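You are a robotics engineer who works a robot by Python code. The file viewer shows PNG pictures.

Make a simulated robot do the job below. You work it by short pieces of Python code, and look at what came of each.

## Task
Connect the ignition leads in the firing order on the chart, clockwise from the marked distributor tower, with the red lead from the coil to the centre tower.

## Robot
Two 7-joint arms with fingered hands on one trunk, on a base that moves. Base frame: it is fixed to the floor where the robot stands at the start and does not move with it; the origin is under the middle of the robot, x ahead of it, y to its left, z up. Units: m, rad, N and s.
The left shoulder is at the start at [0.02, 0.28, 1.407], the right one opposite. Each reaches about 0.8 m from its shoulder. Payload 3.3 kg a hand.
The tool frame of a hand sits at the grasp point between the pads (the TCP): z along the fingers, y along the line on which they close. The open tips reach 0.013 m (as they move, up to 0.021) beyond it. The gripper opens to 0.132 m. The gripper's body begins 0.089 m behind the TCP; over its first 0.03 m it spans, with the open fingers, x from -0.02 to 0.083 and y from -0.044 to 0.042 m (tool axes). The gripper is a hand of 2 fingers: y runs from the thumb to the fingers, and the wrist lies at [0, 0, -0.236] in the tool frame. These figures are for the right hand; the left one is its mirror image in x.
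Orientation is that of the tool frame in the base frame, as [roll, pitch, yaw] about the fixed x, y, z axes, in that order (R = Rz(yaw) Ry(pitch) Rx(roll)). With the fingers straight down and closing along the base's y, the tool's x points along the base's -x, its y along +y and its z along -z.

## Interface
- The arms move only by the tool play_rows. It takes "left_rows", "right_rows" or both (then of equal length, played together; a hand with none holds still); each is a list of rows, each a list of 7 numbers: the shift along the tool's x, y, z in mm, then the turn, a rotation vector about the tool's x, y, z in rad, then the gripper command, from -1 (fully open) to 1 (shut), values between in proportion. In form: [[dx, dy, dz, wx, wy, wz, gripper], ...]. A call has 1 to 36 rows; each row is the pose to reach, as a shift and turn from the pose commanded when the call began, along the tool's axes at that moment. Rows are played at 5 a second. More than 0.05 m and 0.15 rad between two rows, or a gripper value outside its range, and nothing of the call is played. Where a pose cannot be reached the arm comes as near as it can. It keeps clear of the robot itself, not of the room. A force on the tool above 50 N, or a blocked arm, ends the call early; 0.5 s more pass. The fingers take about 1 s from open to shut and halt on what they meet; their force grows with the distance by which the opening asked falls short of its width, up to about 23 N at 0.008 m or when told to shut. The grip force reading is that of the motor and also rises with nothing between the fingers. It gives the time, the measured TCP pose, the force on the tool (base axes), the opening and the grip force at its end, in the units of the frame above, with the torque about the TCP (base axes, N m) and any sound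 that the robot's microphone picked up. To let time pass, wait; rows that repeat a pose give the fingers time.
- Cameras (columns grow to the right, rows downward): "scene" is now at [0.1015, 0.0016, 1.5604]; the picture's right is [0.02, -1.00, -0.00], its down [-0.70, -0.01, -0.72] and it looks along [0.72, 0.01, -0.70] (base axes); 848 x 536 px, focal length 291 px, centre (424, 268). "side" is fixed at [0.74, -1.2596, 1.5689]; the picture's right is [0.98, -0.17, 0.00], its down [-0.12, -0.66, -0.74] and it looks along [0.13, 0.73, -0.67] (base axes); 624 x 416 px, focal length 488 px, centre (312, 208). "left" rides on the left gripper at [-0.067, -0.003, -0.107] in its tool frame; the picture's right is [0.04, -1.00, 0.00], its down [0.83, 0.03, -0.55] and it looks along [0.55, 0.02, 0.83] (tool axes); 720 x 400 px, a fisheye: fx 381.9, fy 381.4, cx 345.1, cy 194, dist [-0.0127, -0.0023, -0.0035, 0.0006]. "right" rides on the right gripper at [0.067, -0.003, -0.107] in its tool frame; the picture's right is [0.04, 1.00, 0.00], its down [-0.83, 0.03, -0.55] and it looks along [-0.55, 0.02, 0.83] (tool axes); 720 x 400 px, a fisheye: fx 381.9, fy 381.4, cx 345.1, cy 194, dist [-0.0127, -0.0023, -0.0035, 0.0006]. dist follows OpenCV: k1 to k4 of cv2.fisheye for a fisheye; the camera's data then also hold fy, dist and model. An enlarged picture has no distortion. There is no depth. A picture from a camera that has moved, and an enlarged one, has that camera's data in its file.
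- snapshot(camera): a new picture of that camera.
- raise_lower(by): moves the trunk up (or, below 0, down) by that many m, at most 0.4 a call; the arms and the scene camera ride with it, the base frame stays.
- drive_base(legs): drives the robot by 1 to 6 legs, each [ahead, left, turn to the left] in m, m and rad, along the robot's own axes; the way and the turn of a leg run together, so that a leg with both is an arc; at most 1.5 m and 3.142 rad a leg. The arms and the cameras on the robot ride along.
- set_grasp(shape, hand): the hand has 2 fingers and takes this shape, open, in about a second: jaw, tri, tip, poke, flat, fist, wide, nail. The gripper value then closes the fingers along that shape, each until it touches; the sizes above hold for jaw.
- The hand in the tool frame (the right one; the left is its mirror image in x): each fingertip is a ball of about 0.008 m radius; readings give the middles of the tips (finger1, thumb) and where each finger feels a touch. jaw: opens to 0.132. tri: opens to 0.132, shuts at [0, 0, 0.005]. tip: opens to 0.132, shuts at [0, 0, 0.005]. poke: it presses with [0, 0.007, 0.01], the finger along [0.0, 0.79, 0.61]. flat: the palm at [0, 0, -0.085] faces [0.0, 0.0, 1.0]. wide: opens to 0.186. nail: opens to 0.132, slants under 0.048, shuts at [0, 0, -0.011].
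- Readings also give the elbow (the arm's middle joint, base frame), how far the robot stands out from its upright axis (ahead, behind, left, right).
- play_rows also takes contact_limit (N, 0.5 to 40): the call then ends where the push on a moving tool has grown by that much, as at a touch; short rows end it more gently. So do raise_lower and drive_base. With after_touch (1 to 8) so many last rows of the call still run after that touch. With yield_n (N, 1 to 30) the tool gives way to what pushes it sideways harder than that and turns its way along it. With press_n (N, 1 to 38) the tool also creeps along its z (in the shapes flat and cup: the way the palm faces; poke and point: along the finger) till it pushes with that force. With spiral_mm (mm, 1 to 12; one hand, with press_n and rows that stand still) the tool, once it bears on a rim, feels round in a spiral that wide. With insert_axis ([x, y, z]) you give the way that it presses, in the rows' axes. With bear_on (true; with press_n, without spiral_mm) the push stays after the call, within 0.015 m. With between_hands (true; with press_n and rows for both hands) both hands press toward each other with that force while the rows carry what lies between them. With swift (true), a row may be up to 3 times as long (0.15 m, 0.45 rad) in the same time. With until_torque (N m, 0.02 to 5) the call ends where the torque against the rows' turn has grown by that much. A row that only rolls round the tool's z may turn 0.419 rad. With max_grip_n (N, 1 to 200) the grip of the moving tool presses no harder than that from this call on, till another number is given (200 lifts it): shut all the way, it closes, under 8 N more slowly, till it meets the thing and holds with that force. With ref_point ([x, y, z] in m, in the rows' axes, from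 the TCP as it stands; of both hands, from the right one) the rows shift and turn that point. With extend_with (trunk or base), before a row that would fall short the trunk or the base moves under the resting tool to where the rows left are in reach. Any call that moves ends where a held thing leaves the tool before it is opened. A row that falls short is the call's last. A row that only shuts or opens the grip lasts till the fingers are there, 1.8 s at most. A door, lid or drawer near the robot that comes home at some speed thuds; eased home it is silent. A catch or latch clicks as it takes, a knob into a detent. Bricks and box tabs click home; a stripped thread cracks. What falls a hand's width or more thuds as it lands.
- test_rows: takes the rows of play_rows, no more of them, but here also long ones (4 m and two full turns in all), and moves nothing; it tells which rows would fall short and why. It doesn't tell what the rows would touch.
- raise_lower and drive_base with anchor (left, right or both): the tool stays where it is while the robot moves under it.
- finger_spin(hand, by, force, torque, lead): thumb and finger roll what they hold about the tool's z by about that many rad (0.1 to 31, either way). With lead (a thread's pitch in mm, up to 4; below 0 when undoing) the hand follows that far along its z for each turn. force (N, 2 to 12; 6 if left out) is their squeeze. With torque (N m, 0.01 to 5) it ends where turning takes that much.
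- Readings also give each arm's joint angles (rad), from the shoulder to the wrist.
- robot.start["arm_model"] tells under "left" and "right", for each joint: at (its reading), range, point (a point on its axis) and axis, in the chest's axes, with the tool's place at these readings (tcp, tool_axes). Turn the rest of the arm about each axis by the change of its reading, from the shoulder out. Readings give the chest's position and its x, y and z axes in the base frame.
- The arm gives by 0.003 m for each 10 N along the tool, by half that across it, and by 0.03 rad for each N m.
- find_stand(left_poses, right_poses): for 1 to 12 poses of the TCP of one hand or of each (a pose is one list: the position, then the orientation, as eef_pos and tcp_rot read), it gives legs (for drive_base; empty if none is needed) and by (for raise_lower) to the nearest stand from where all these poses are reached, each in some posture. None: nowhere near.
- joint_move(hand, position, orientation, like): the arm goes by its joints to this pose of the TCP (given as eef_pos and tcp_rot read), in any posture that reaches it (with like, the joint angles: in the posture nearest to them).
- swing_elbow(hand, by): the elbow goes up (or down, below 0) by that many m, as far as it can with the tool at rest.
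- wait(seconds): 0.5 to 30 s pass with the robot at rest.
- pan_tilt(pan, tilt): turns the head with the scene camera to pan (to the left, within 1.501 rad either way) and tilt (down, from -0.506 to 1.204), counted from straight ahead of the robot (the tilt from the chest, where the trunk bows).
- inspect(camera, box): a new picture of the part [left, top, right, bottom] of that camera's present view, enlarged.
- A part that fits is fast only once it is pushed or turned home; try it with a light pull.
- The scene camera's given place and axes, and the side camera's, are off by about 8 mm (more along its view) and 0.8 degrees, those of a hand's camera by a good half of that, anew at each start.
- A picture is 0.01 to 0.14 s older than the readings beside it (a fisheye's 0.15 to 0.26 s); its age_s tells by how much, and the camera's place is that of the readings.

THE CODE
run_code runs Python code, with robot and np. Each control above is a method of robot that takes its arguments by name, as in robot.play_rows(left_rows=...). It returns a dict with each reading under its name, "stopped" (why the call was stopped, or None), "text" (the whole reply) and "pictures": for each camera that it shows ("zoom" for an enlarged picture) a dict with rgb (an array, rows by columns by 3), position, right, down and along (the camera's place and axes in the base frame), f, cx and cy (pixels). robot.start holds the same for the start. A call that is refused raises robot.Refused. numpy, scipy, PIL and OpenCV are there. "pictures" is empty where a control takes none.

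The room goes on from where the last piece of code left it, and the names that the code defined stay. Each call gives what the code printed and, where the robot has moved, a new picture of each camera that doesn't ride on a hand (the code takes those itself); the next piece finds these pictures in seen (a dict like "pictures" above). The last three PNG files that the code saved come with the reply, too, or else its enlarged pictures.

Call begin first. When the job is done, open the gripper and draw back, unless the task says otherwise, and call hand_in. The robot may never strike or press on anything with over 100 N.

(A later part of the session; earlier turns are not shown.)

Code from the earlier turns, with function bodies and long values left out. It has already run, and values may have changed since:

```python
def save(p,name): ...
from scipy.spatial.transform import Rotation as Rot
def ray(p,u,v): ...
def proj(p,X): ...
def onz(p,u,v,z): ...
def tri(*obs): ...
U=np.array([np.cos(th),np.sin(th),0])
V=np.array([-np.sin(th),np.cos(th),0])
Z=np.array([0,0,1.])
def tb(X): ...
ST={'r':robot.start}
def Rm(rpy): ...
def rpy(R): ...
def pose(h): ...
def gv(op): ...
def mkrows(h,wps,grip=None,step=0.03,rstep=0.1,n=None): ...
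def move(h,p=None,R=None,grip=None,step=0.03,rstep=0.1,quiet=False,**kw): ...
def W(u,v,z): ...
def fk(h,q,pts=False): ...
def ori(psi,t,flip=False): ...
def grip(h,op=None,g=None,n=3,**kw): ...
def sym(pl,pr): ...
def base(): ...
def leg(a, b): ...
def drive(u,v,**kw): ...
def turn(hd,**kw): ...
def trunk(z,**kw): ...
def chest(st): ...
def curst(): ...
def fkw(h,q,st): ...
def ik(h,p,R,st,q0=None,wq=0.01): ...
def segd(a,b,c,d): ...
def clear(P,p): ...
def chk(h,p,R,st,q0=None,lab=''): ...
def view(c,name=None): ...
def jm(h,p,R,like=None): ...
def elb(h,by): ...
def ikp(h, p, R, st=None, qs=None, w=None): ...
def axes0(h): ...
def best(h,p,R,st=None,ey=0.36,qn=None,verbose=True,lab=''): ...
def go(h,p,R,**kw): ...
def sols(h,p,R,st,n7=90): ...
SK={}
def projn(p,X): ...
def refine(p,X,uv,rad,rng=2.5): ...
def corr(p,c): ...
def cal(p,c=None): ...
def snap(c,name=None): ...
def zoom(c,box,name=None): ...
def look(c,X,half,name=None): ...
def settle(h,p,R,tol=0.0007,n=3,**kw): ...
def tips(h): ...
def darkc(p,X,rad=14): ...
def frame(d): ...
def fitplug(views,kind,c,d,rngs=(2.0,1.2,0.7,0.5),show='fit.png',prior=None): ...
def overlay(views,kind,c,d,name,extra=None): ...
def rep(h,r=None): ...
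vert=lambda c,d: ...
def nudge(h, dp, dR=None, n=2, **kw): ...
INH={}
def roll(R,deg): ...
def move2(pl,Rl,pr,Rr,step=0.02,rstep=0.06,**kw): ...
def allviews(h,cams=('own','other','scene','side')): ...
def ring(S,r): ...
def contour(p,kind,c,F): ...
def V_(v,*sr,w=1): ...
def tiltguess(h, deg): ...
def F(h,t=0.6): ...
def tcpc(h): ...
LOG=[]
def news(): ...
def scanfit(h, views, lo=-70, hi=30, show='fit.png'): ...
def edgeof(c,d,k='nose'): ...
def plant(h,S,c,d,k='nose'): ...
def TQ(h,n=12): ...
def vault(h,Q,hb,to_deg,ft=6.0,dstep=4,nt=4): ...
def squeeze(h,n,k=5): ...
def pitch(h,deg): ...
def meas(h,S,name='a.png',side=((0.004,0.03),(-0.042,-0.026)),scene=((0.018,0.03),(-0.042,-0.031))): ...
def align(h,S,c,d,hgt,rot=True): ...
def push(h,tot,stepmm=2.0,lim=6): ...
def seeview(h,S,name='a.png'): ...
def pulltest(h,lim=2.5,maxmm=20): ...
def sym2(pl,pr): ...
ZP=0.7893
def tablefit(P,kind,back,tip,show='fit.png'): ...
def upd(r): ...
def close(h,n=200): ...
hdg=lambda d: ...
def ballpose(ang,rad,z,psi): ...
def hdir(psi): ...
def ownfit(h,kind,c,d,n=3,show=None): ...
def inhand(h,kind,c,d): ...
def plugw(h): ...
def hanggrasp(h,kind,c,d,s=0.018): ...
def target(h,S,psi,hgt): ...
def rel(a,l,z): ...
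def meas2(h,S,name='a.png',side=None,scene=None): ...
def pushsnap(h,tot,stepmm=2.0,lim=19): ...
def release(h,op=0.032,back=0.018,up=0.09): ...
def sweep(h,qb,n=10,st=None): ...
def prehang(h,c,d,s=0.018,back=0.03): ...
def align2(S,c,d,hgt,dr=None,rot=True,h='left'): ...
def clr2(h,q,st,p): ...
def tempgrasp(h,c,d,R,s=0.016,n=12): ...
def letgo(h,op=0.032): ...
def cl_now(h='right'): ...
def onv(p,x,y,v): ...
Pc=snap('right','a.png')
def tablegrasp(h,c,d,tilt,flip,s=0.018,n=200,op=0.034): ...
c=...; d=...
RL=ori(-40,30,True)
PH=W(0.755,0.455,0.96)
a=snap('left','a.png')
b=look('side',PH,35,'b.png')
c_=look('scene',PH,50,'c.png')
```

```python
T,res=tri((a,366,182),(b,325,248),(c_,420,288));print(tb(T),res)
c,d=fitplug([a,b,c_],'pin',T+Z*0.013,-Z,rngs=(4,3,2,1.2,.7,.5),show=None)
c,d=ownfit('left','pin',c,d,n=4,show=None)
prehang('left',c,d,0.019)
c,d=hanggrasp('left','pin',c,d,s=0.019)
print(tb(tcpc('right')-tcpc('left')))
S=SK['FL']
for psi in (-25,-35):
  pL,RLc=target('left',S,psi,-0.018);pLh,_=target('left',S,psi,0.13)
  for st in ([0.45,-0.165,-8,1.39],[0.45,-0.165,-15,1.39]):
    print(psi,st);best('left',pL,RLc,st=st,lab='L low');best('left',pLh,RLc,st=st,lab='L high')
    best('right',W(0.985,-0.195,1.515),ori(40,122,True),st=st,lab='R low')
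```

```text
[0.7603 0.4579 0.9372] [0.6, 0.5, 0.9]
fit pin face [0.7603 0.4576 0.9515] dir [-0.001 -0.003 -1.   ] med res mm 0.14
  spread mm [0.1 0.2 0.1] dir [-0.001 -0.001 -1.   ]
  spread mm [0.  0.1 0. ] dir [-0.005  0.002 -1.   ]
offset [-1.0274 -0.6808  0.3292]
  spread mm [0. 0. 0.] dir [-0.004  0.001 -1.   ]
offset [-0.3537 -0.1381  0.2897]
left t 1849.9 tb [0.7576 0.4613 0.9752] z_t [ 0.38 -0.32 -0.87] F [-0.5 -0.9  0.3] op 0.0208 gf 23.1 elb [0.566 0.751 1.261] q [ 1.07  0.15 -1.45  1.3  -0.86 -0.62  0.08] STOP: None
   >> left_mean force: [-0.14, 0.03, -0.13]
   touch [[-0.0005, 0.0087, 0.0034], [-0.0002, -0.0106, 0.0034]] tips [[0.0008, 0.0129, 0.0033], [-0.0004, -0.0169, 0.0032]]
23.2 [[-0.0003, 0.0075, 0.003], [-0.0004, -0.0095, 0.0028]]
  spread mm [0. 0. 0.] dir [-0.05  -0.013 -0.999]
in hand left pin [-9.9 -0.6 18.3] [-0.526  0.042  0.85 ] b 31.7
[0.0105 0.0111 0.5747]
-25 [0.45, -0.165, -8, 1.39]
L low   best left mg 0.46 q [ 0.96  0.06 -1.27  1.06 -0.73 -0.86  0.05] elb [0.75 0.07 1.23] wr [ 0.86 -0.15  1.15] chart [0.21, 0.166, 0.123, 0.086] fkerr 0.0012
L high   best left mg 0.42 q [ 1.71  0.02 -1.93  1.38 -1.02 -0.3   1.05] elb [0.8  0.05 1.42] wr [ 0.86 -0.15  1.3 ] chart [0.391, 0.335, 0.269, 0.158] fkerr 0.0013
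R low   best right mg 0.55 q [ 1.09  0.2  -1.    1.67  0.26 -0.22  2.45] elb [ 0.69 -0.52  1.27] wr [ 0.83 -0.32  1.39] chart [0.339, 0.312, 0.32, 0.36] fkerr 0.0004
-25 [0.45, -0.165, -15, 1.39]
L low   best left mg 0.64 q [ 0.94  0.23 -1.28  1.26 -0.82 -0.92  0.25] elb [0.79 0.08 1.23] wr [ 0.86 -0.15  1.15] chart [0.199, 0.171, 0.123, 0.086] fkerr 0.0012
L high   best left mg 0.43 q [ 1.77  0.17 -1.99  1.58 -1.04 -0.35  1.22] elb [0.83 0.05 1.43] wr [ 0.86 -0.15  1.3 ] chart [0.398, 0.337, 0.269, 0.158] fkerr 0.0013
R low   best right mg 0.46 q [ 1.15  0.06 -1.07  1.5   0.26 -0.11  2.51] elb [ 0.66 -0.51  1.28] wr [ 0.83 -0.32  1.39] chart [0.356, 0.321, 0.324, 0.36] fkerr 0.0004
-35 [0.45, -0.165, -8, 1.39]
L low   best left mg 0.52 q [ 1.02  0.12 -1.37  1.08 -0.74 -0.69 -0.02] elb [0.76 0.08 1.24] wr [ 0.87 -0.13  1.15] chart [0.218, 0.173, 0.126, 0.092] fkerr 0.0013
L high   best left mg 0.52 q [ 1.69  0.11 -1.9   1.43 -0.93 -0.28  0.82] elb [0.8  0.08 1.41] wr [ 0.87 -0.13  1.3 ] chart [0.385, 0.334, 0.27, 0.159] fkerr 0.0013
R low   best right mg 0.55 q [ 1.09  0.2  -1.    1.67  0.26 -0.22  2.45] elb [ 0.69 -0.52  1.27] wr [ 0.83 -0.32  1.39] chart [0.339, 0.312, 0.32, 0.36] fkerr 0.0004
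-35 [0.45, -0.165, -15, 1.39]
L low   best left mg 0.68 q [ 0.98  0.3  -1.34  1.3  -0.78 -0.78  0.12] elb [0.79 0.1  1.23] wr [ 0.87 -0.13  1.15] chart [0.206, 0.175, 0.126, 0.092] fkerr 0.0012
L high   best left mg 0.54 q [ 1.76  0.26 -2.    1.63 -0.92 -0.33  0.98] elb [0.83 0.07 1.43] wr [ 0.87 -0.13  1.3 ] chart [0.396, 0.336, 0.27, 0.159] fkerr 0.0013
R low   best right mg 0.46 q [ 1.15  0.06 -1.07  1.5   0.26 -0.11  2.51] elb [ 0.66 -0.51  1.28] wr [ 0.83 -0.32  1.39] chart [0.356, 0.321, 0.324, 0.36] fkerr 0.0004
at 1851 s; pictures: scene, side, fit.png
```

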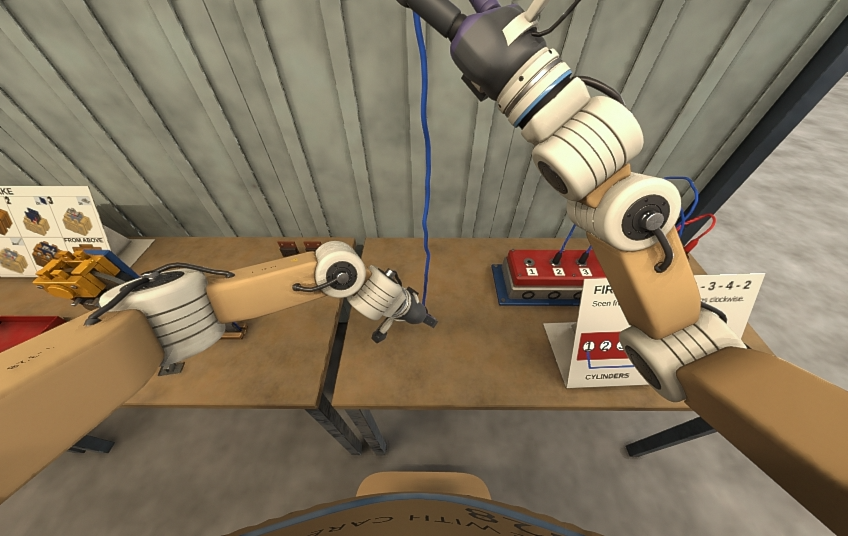

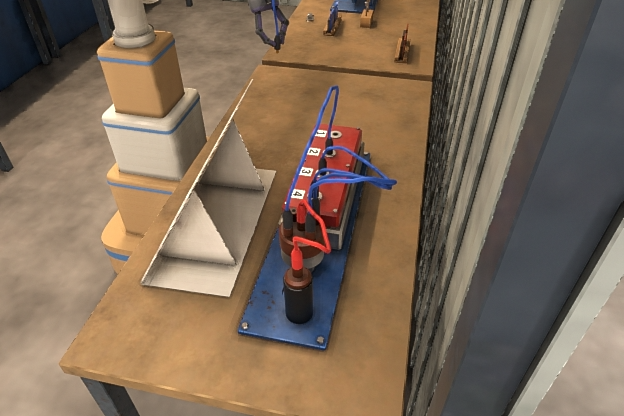

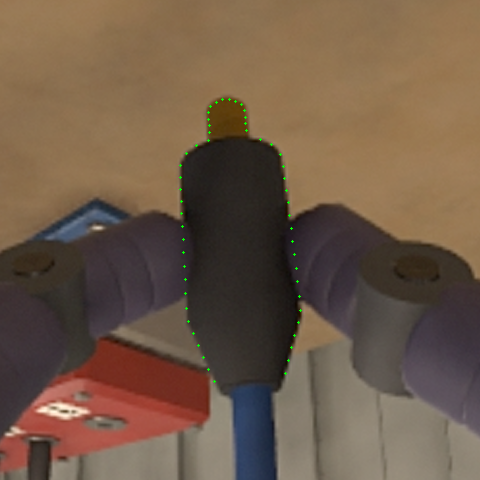

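```python
move2(rel(0.465,0.0,1.125),ori(-22,31,True),rel(0.49,0.005,1.693),ori(50,122,True));news()
print(F('left'),F('right'))
drive(0.27,0.40);drive(0.27,-0.17);turn(-12)
upd(robot.pan_tilt(pan=0.15,tilt=0.8))
drive(0.452,-0.166)
rep('left');rep('right');news()
a=look('side',W(0.98,-0.19,1.03),60,'a.png');b=snap('left','b.png');c_=look('scene',W(0.98,-0.19,1.03),70,'c.png')
```

```text
left t 1853.5 tb [0.7531 0.457  1.1239] z_t [ 0.48 -0.19 -0.86] F [ 0.1 -0.6 -0.7] op 0.0207 gf 22.6 elb [0.598 0.715 1.366] q [ 1.46  0.02 -1.42  1.52 -1.44 -0.61  1.02] STOP: None
right t 1853.5 tb [0.7778 0.4651 1.693 ] z_t [0.55 0.65 0.52] F [ 0.6  0.1 -0.4] op 0.0194 gf 22.6 elb [0.596 0.172 1.347] q [ 1.3   0.06 -0.45  1.76 -0.39 -0.53  2.62] STOP: None
[ 0.26 -0.2  -0.51] [-0.16  0.18 -0.01]
base [ 0.2727  0.4004 -0.198 ] stop None
base [ 0.27   -0.1678 -0.2553] stop None
base [  0.2695  -0.1728 -11.8864] stop None
base [  0.4531  -0.156  -11.8864] stop None
left t 1864.0 tb [ 0.9053 -0.2585  1.1249] z_t [ 0.43 -0.29 -0.86] F [ 1.   0.1 -1. ] op 0.0207 gf 22.6 elb [0.805 0.026 1.367] q [ 1.46  0.02 -1.42  1.53 -1.45 -0.61  1.02] STOP: None
right t 1864.0 tb [ 0.9282 -0.2551  1.6931] z_t [0.67 0.52 0.53] F [ 0.4  0.1 -0.3] op 0.0194 gf 22.8 elb [ 0.696 -0.502  1.341] q [ 1.3   0.06 -0.45  1.77 -0.38 -0.53  2.6 ] STOP: None
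at 1864 s; pictures: scene, side, a.png, b.png, c.png
```

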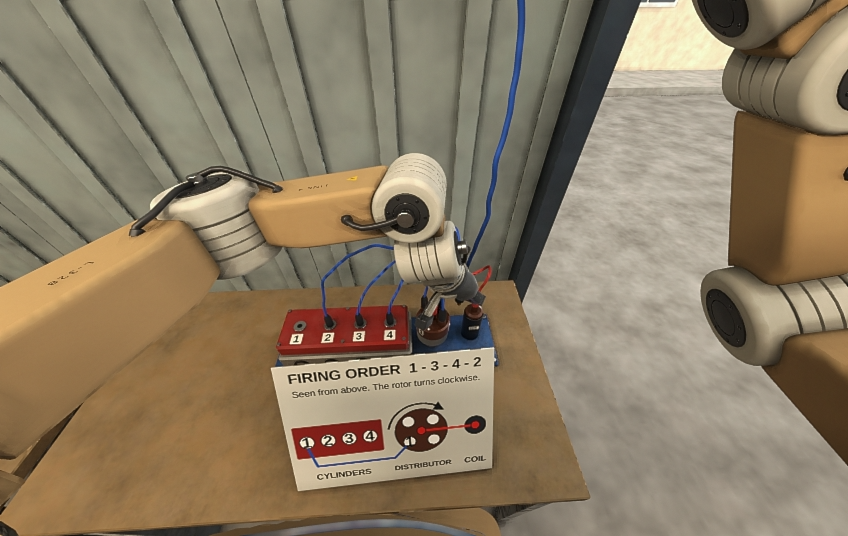

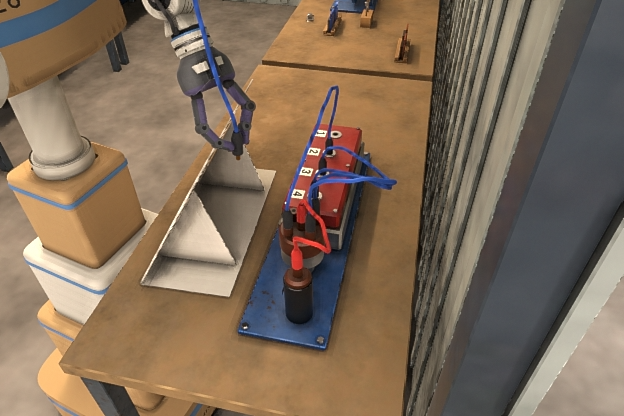

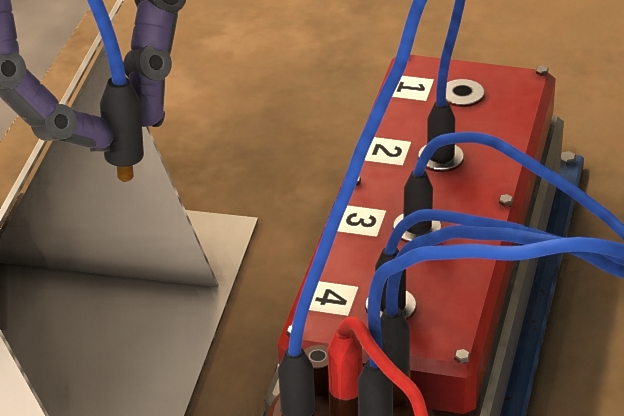

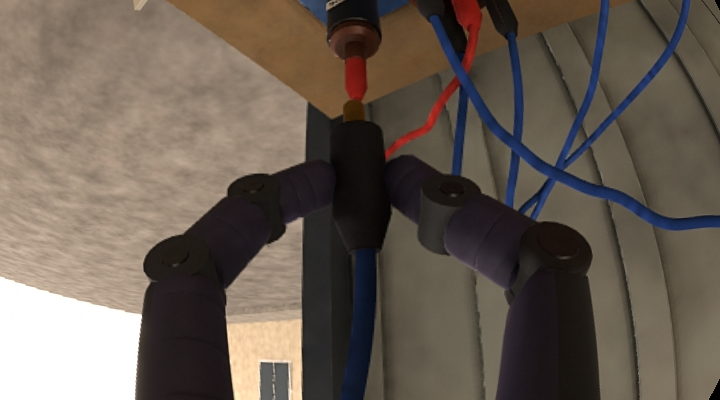

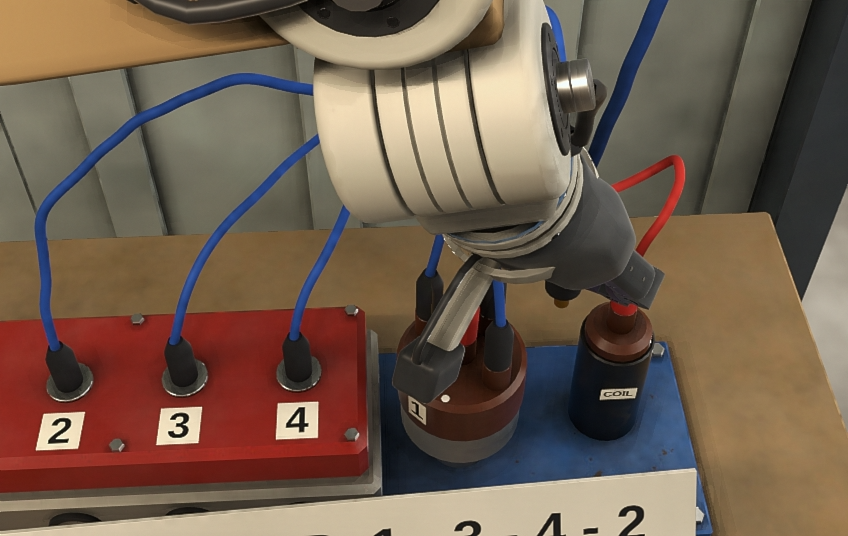

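```python
poly=np.array([(296,350),(303,320),(315,285),(345,200),(385,100),(418,0)],float)
pts=np.vstack([np.linspace(poly[i],poly[i+1],25) for i in range(len(poly)-1)])
for px in ((450,52),(472,95),(500,135),(550,172),(620,198),(690,222)):
    rr=[tri((b,*px),(a,*q)) for q in pts];X,res=min(rr,key=lambda r:r[1][0]);print(tb(X),res)
pl,Rl=target('left',S,-30,0.075);pl=pl+W(-0.035,0,0)
Rr=ori(40,122,True)
move2(pl,Rl,pl+W(0.025,0.005,0.568),Rr,step=0.015,rstep=0.05,contact_limit=3);news()
print('cam',tb(snap('left')['position']))
```

```text
[ 0.9884 -0.2376  1.0027] [0.1, 0.1]
[ 0.9975 -0.2331  1.035 ] [0.4, 0.4]
[ 1.0056 -0.2247  1.0623] [0.4, 0.4]
[ 1.0143 -0.2025  1.09  ] [0.1, 0.1]
[ 1.0206 -0.1669  1.1141] [0.3, 0.3]
[ 1.0234 -0.132   1.1334] [4.8, 4.8]
left t 1869.8 tb [ 0.9449 -0.1954  1.0398] z_t [ 0.47 -0.23 -0.85] F [-0.9 -0.4 -0.8] op 0.0207 gf 22.6 elb [0.817 0.075 1.351] q [ 1.41  0.18 -1.73  1.53 -1.08 -0.62  0.9 ] STOP: None
right t 1869.8 tb [ 0.9708 -0.1913  1.6084] z_t [0.65 0.55 0.53] F [0.7 0.5 0.1] op 0.0194 gf 22.6 elb [ 0.685 -0.458  1.29 ] q [ 1.1  -0.08 -0.61  1.63 -0.13 -0.34  2.32] STOP: None
cam [ 0.8484 -0.143   1.0936]
at 1870 s; pictures: scene, side
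```

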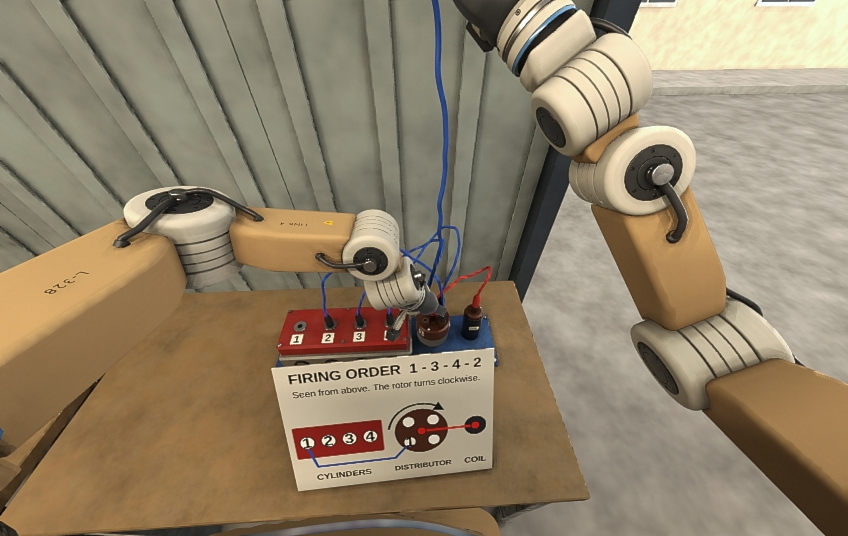

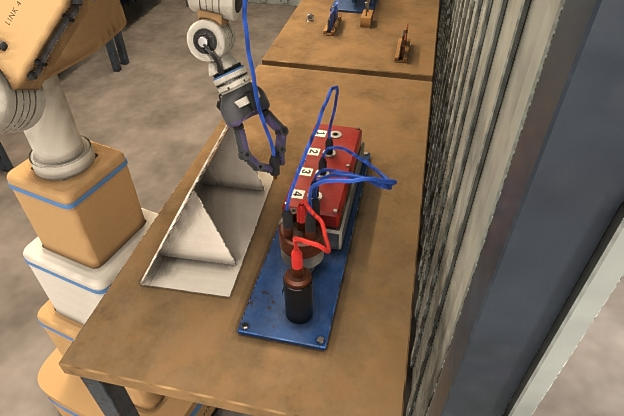

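```python
elb('right',0.03)
pl,Rl=target('left',S,-30,0.065)
move2(pl,Rl,pl+W(0.025,0.005,0.570),Rr,step=0.012,rstep=0.05,contact_limit=3);news()
pl,Rl=target('left',S,-30,0.03)
move2(pl,Rl,pl+W(0.025,0.005,0.570),Rr,step=0.012,rstep=0.05,contact_limit=3);news()
print(F('left',1.0),F('right'),'cam',tb(snap('left')['position']))
c,d=meas2('left',S,side=((-0.012,0.014),(-0.042,-0.026)))
```

```text
right t 1870.9 tb [ 0.9709 -0.1914  1.6083] z_t [0.65 0.55 0.53] F [-0.5  0.2 -0.6] op 0.0194 gf 23.0 elb [ 0.689 -0.493  1.317] q [ 1.22  0.05 -0.82  1.63  0.04 -0.33  2.49] STOP: None
left t 1872.8 tb [ 0.9761 -0.1946  1.0322] z_t [ 0.48 -0.23 -0.85] F [-0.1 -0.2  0.1] op 0.0207 gf 23.5 elb [0.812 0.075 1.345] q [ 1.4   0.18 -1.74  1.39 -0.98 -0.57  0.76] STOP: None
right t 1872.8 tb [ 1.0031 -0.1907  1.599 ] z_t [0.65 0.54 0.53] F [0.4 0.1 0.3] op 0.0192 gf 23.3 elb [ 0.692 -0.485  1.325] q [ 1.25  0.02 -0.84  1.47  0.04 -0.22  2.5 ] STOP: None
left t 1874.8 tb [ 0.9794 -0.1975  0.9957] z_t [ 0.47 -0.23 -0.85] F [ 0.1 -0.1 -0.2] op 0.0207 gf 22.8 elb [0.809 0.068 1.327] q [ 1.33  0.16 -1.79  1.3  -0.86 -0.57  0.66] STOP: None
right t 1874.8 tb [ 1.0037 -0.1901  1.567 ] z_t [0.65 0.54 0.53] F [ 0.8 -0.4 -0.5] op 0.0187 gf 23.3 elb [ 0.686 -0.483  1.302] q [ 1.16  0.03 -0.86  1.48  0.09 -0.16  2.44] STOP: None
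[ 0.   -0.18 -0.32] [ 0.57  0.19 -0.73] cam [ 0.8828 -0.144   1.0485]
fit pin face [ 0.9812 -0.1962  0.974 ] dir [-0.009  0.011 -1.   ] med res mm 0.13
in hand left pin [-10.4  -0.3  19.1] [-0.536  0.038  0.844] b 32.4
tilt 0.8 tip-socket [ 0.6909 -0.9943 29.1342]
at 1876 s; pictures: scene, side, a.png
```

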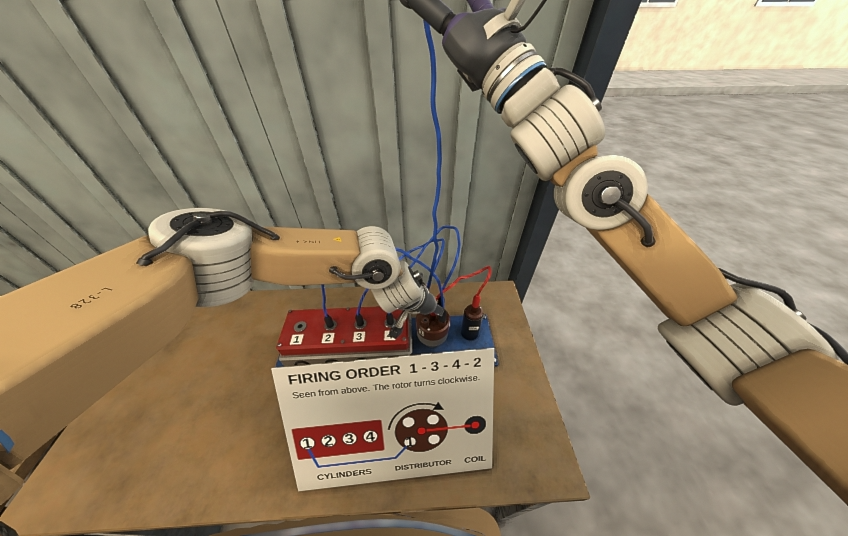

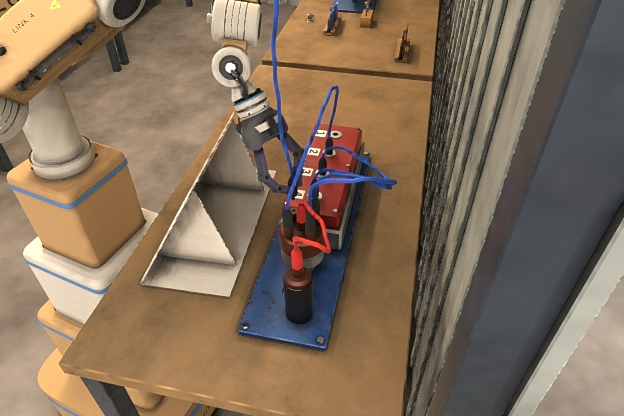

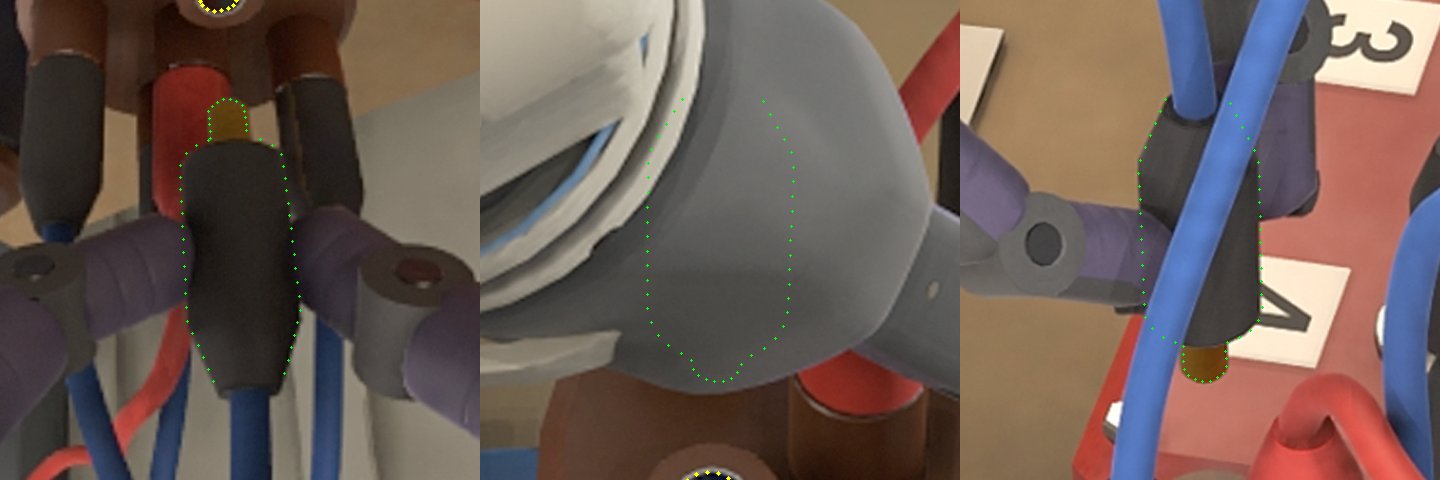

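```python
print(align2(S,c,d,0.004,dr=W(0,0,-0.003)))
c,d=meas2('left',S,side=((0.004,0.014),(-0.042,-0.026)))
print(tb(tcpc('right')-tcpc('left')))
```

```text
stop None
[-0.13 -0.15 -0.44]
fit pin face [ 0.9819 -0.1953  0.948 ] dir [-0.013 -0.007 -1.   ] med res mm 0.08
in hand left pin [-10.6  -0.2  19.7] [-0.55   0.047  0.834] b 33.4
tilt 0.8 tip-socket [ 1.3287 -0.3388  3.0923]
[0.0222 0.007  0.5678]
at 1879 s; pictures: scene, side, a.png
```

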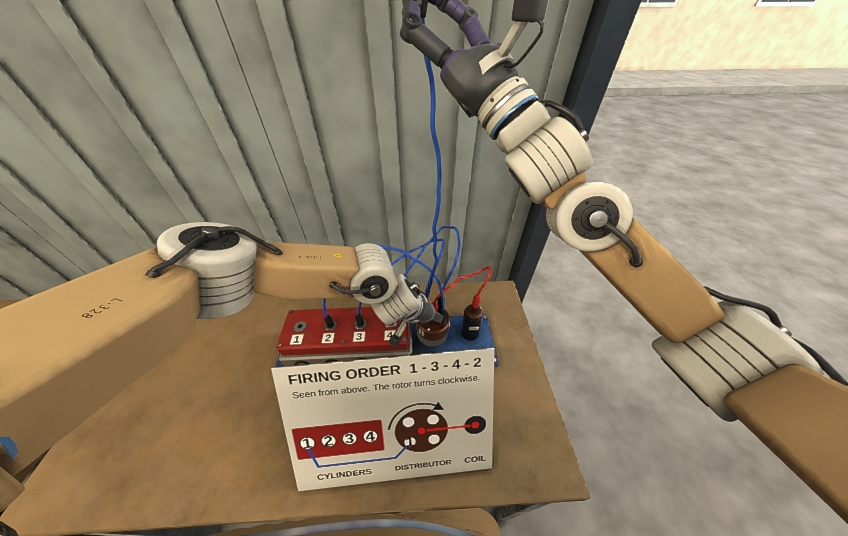

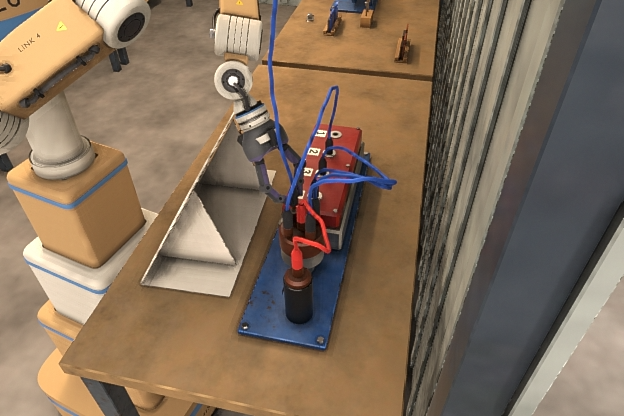

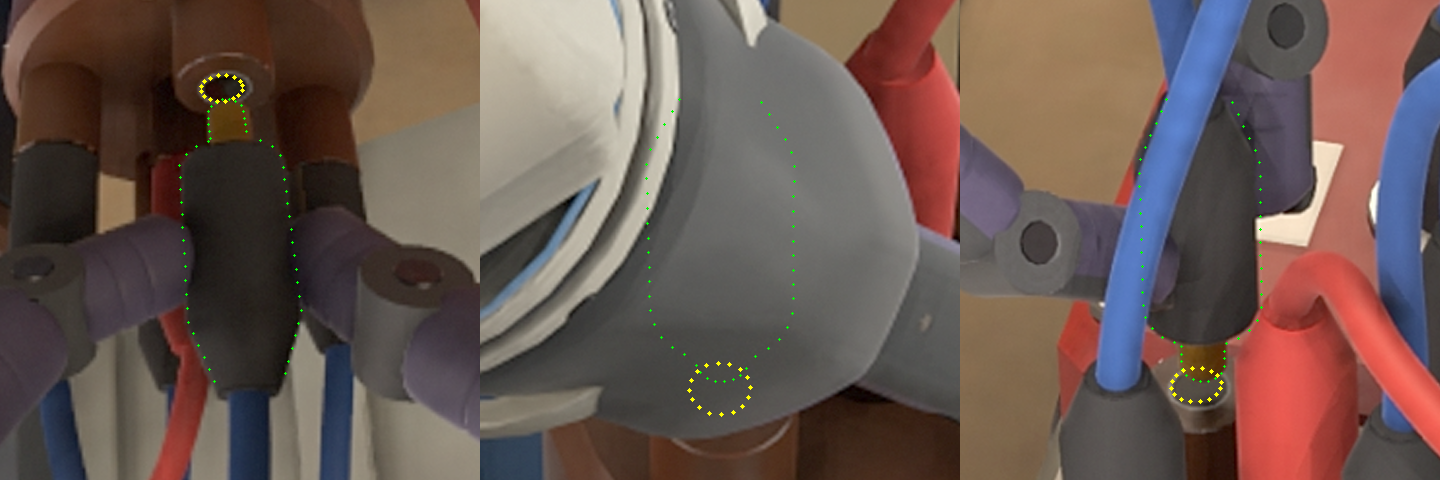

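```python
nudge('left',W(-0.001,0.0002,0),n=2);nudge('right',-Z*0.007,n=2);F('left')
sn=pushsnap('left',10,2.0,6)
nudge('right',-Z*0.012,n=2)
f=F('left');print(f)
if f[2]<5.5: sn=pushsnap('left',18,2.0,18)
print(sn)
VV=seeview('left',S)
```

```text
cmd 2.0 moved [-1.   0.3 -0. ] F [-0.07 -0.05 -0.37] gf 23.2 None
cmd 4.0 moved [-0.8 -0.1 -3.6] F [-0.17 -0.34 -0.94] gf 23.2 None
cmd 6.0 moved [-1.8 -1.5 -5.6] F [0.7  0.29 0.15] gf 22.8 None
cmd 8.0 moved [-0.5 -0.7 -7. ] F [-0.26  0.53  1.83] gf 22.8 None
cmd 10.0 moved [-0.5 -1.5 -8. ] F [0.18 0.33 3.86] gf 23.1 None
[0.35 0.3  3.45]
cmd 2.0 moved [ 0.1  1.8 -2.5] F [0.   0.68 2.97] gf 22.6 None
cmd 4.0 moved [ 1.3  0.4 -4.7] F [-0.13 -0.05  4.76] gf 23.1 None
cmd 6.0 moved [-0.3  1.2 -6.8] F [0.03 0.45 7.88] gf 23.7 None
cmd 8.0 moved [ 0.4  1.6 -5.3] F [-0.06  0.15 10.3 ] gf 23.1 None
cmd 10.0 moved [ 0.4  1.2 -6.8] F [ 0.4   1.59 12.38] gf 23.0 None
cmd 12.0 moved [ 0.9  1.  -9.5] F [0.23 1.09 9.89] gf 23.6 None
   NEWS (1895.7, 'heard: snap')
True
at 1896 s; pictures: scene, side, a.png
```

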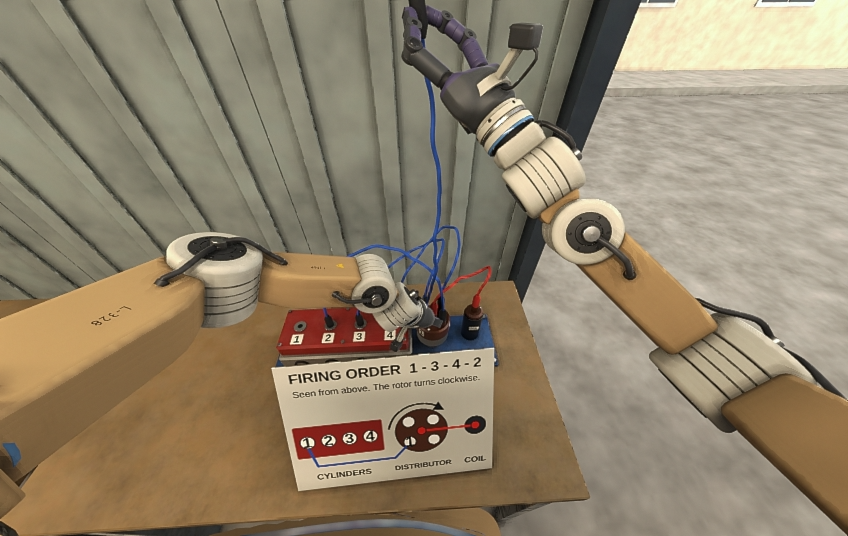

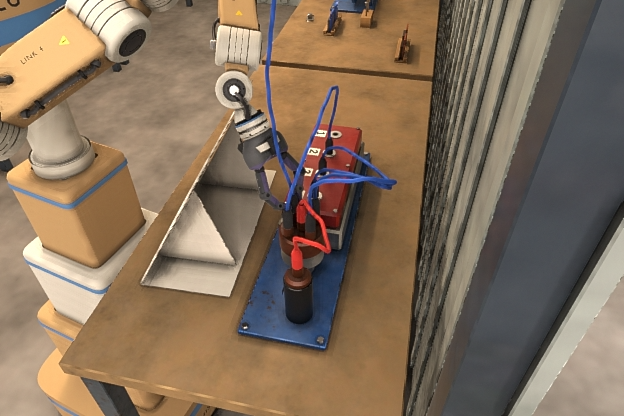

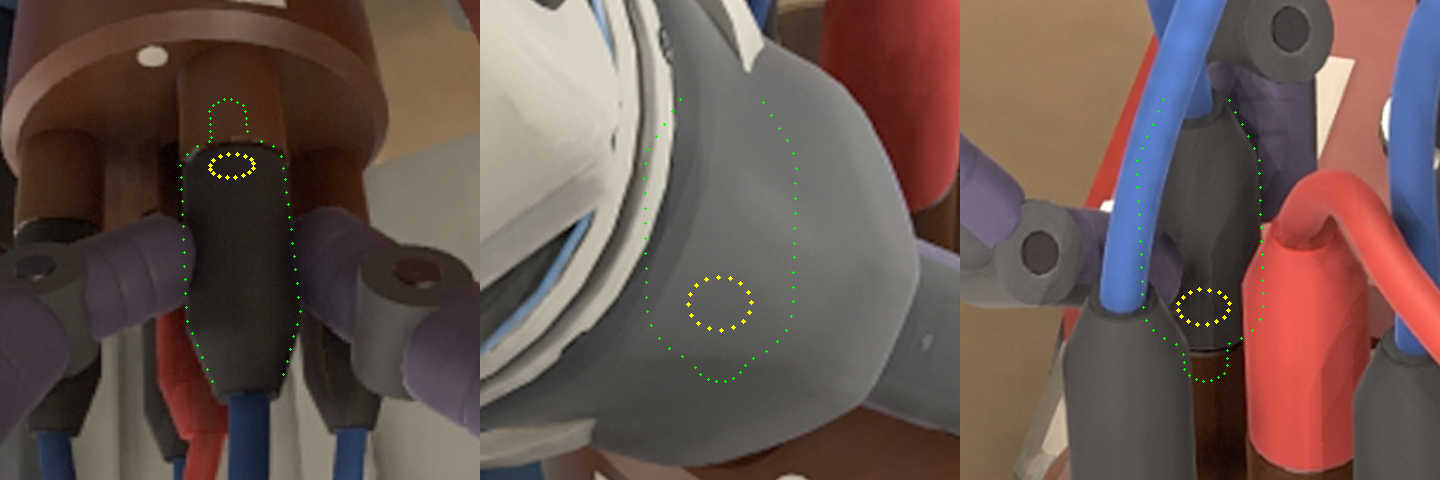

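```python
pulltest('left')
letgo('left',0.029)
for dp in (W(-0.010,0.006,0.03),W(-0.008,0.008,0.045),W(-0.04,0.03,0.05)):
    r=nudge('left',dp,n=4,contact_limit=3);print(r['stopped'],'cam',tb(snap('left')['position']))
move('left',W(0.91,0.03,1.19),ori(-35,28,True),contact_limit=6);news()
move('right',W(0.98,-0.17,1.44),ori(30,108,True),step=0.02,rstep=0.06,contact_limit=5);news()
elb('right',0.03)
turn(0,anchor='right');rep('right');rep('left');news()
```

```text
pull [-0.9  0.   0.2] F [1.65 0.33 2.72]
  pull [-2.1  1.3 -0.2] F [ 1.06 -0.03 -3.74]
  back [1.62 1.99 2.11]
None cam [ 0.8699 -0.1361  1.0304]
None cam [ 0.8626 -0.1277  1.0753]
None cam [ 0.8242 -0.0964  1.1256]
left t 1919.6 tb [0.9105 0.0278 1.1911] z_t [ 0.38 -0.27 -0.88] F [-0.3  0.9  0. ] op 0.0281 gf 0.1 elb [0.744 0.305 1.447] q [ 1.85  1.02 -1.62  2.24 -1.29 -0.13  0.83] STOP: None
right t 1924.0 tb [ 0.9827 -0.1704  1.4398] z_t [0.82 0.48 0.31] F [-0.5  0.1  0.3] op 0.0187 gf 23.2 elb [ 0.655 -0.481  1.239] q [ 0.94  0.05 -1.03  1.74  0.27 -0.52  2.19] STOP: None
right t 1924.7 tb [ 0.9827 -0.1705  1.4395] z_t [0.82 0.48 0.31] F [ 0.7 -0.   0.7] op 0.0187 gf 23.6 elb [ 0.663 -0.501  1.267] q [ 1.06  0.11 -1.19  1.73  0.38 -0.55  2.31] STOP: None
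base [ 0.4484 -0.1567 -0.0262] stop None
right t 1927.0 tb [ 0.9809 -0.1705  1.439 ] z_t [0.82 0.48 0.31] F [ 0.2 -0.7 -0.3] op 0.0187 gf 22.8 elb [ 0.717 -0.507  1.25 ] q [ 0.98  0.32 -1.16  1.98  0.56 -0.7   2.13] STOP: None
left t 1927.0 tb [0.8613 0.1173 1.1899] z_t [ 0.43 -0.19 -0.88] F [ 0.6  1.1 -0.3] op 0.0281 gf 0.1 elb [0.641 0.355 1.447] q [ 1.86  1.02 -1.62  2.24 -1.3  -0.12  0.83] STOP: None
at 1927 s; pictures: scene, side
```

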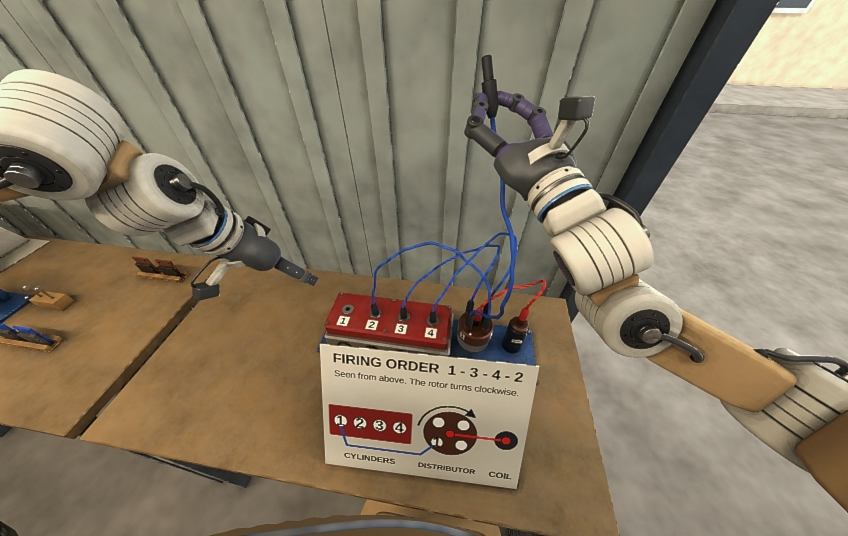

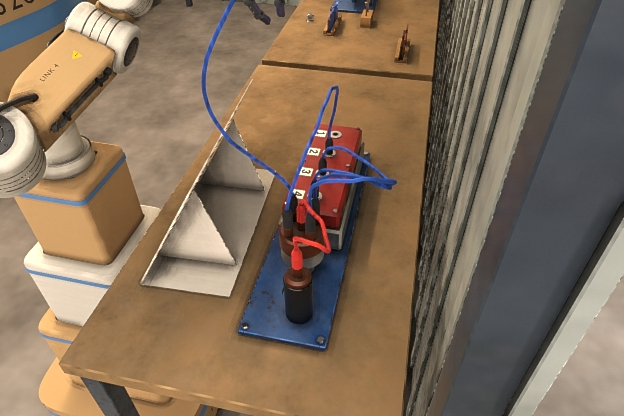

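```python
drive(0.45,-0.03,anchor='right');news()
move('right',W(0.975,-0.185,1.37),ori(20,97,True),step=0.02,rstep=0.06,contact_limit=5);news()
drive(0.45,0.245);rep('right');rep('left');news();print(F('right'))
upd(robot.pan_tilt(pan=-0.25,tilt=0.9))
move('right',W(0.98,0.095,1.30),roll(ori(15,80,True),-85),step=0.02,rstep=0.07,contact_limit=5);news()
move('right',W(0.99,0.115,1.21),roll(ori(15,52,True),-135),step=0.02,rstep=0.07,contact_limit=5);news();print(cl_now())
```

```text
base [ 0.4541 -0.0306  0.0884] stop None
right t 1934.2 tb [ 0.9731 -0.1856  1.3697] z_t [0.93 0.34 0.12] F [0.7 0.2 0.1] op 0.0185 gf 23.0 elb [ 0.652 -0.489  1.246] q [ 0.79  0.73 -1.04  2.27  0.52 -0.86  2.21] STOP: None
base [0.4507 0.2466 0.0311] stop None
right t 1936.5 tb [0.9705 0.0938 1.37  ] z_t [0.93 0.34 0.12] F [-0.4  0.  -0.3] op 0.0185 gf 23.5 elb [ 0.649 -0.21   1.243] q [ 0.8   0.73 -1.04  2.27  0.52 -0.86  2.21] STOP: None
left t 1936.5 tb [0.8597 0.5229 1.1907] z_t [ 0.43 -0.19 -0.88] F [-0.5 -1.2 -1. ] op 0.0281 gf 0.1 elb [0.639 0.756 1.446] q [ 1.86  1.02 -1.62  2.24 -1.3  -0.12  0.83] STOP: None
[ 0.48  0.05 -0.46]
right t 1943.2 tb [0.9795 0.0946 1.2992] z_t [ 0.95  0.26 -0.17] F [0.1 0.2 0.5] op 0.0185 gf 23.0 elb [ 0.679 -0.224  1.303] q [ 1.1   0.78 -1.29  2.24  0.09 -1.16  1.32] STOP: None
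right t 1947.3 tb [0.9903 0.1144 1.2091] z_t [ 0.76  0.2  -0.62] F [ 0.6  0.6 -0.4] op 0.0185 gf 22.5 elb [ 0.738 -0.153  1.37 ] q [ 1.42  0.5  -1.28  1.89 -1.29 -0.84  1.65] STOP: None
[0.352, 0.352, 0.326, 0.249]
at 1947 s; pictures: scene, side
```

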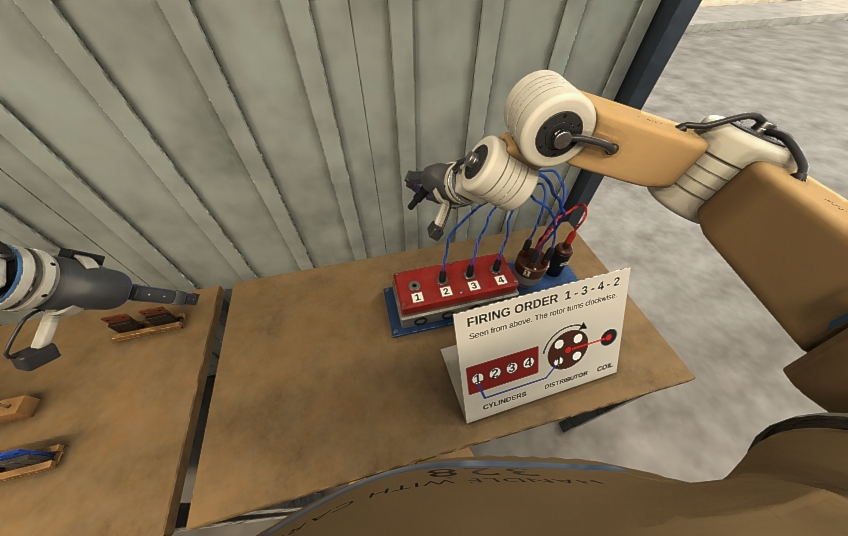

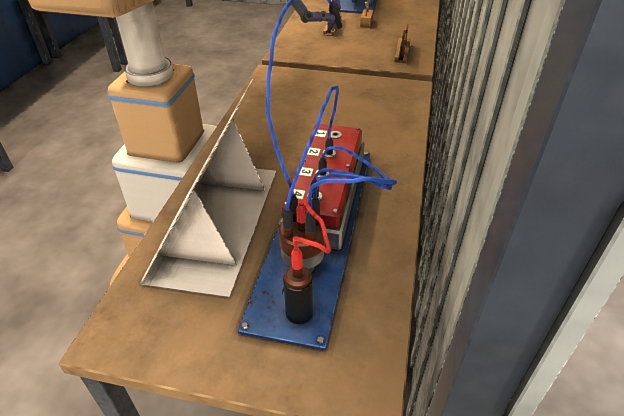

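```python
S=SK['w1']
move('right',W(1.0,0.142,1.10),ori(8,27,False),step=0.02,rstep=0.06,contact_limit=5);news();print(cl_now())
p,R=target('right',S,6,0.03)
move('right',p,R,step=0.015,rstep=0.05,contact_limit=4);news();print(cl_now(),F('right',1.5))
c,d=meas2('right',S,side=((0.004,0.028),(-0.042,-0.026)))
b=zoom('side',[200,40,420,260],'b.png')
```

```text
right t 1952.3 tb [0.9997 0.1433 1.0996] z_t [ 0.45  0.07 -0.89] F [-0.2  0.4 -0.4] op 0.0185 gf 23.7 elb [ 0.764 -0.057  1.374] q [ 1.47  0.16 -1.49  1.2  -1.27 -0.48  0.81] STOP: None
[0.351, 0.346, 0.291, 0.2]
right t 1957.7 tb [0.999  0.1406 0.9741] z_t [ 0.57  0.08 -0.82] F [ 0.2 -0.1 -1.1] op 0.0185 gf 23.1 elb [ 0.743 -0.068  1.297] q [ 1.21  0.2  -1.71  1.21 -0.73 -0.68  0.65] STOP: None
[0.28, 0.203, 0.148, 0.122] [ 0.02 -0.02 -0.33]
fit nose face [0.9991 0.1377 0.9523] dir [-0.063  0.019 -0.998] med res mm 0.04
in hand right nose [12.2 -1.4 19.7] [0.627 0.003 0.779] b 38.9
tilt 3.8 tip-socket [-2.3711  0.511  28.8749]
at 1959 s; pictures: scene, side, a.png, b.png
```

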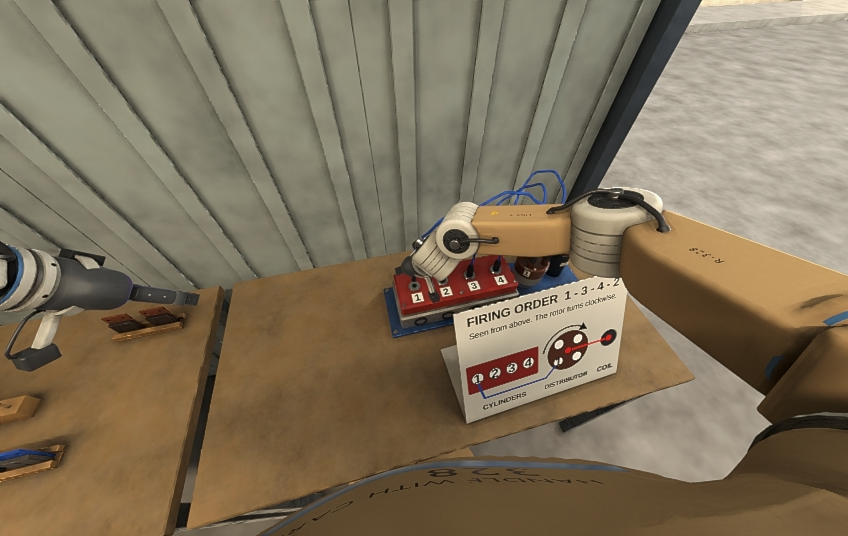

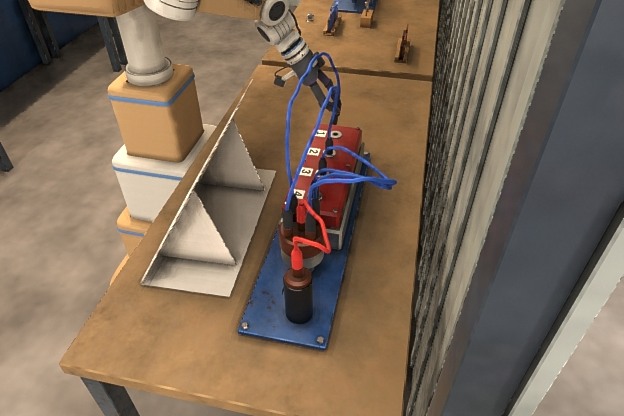

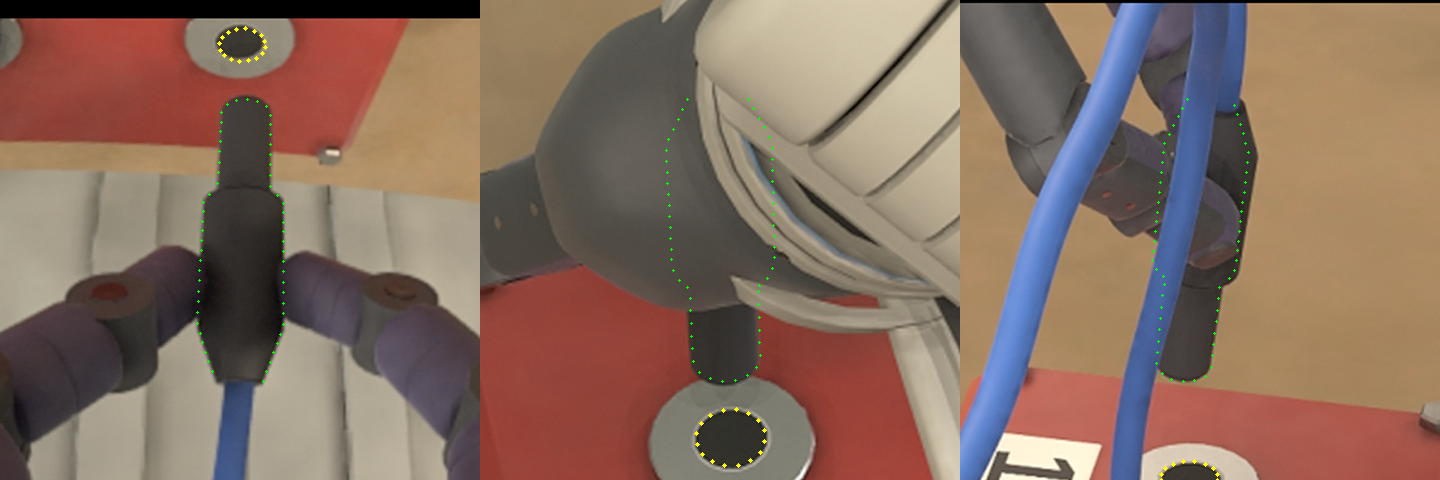

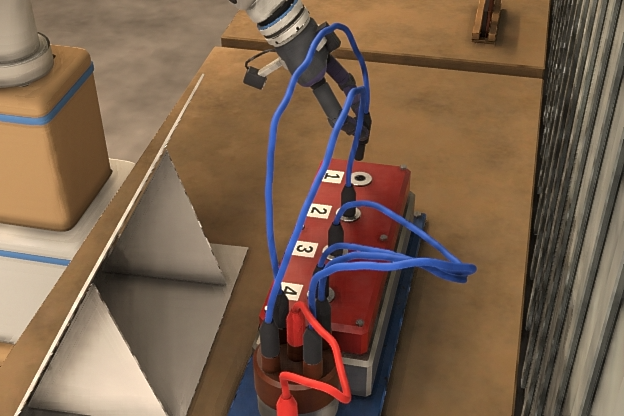

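```python
tip=c+d*0.028;d2=d+W(-0.02,0,0);d2/=np.linalg.norm(d2)
print(align('right',S,tip-d2*0.028,d2,0.004));news();print(cl_now())
c,d=meas2('right',S,side=((0.004,0.028),(-0.042,-0.026)))
```

```text
[-0.19  0.2  -0.18]
[0.266, 0.161, 0.109, 0.093]
fit nose face [1.0005 0.1393 0.9278] dir [-0.01  -0.009 -1.   ] med res mm 0.04
in hand right nose [13.  -1.1 19.3] [ 0.654 -0.     0.757] b 40.8
tilt 0.7 tip-socket [0.5454 1.3206 4.2921]
at 1962 s; pictures: scene, side, a.png
```

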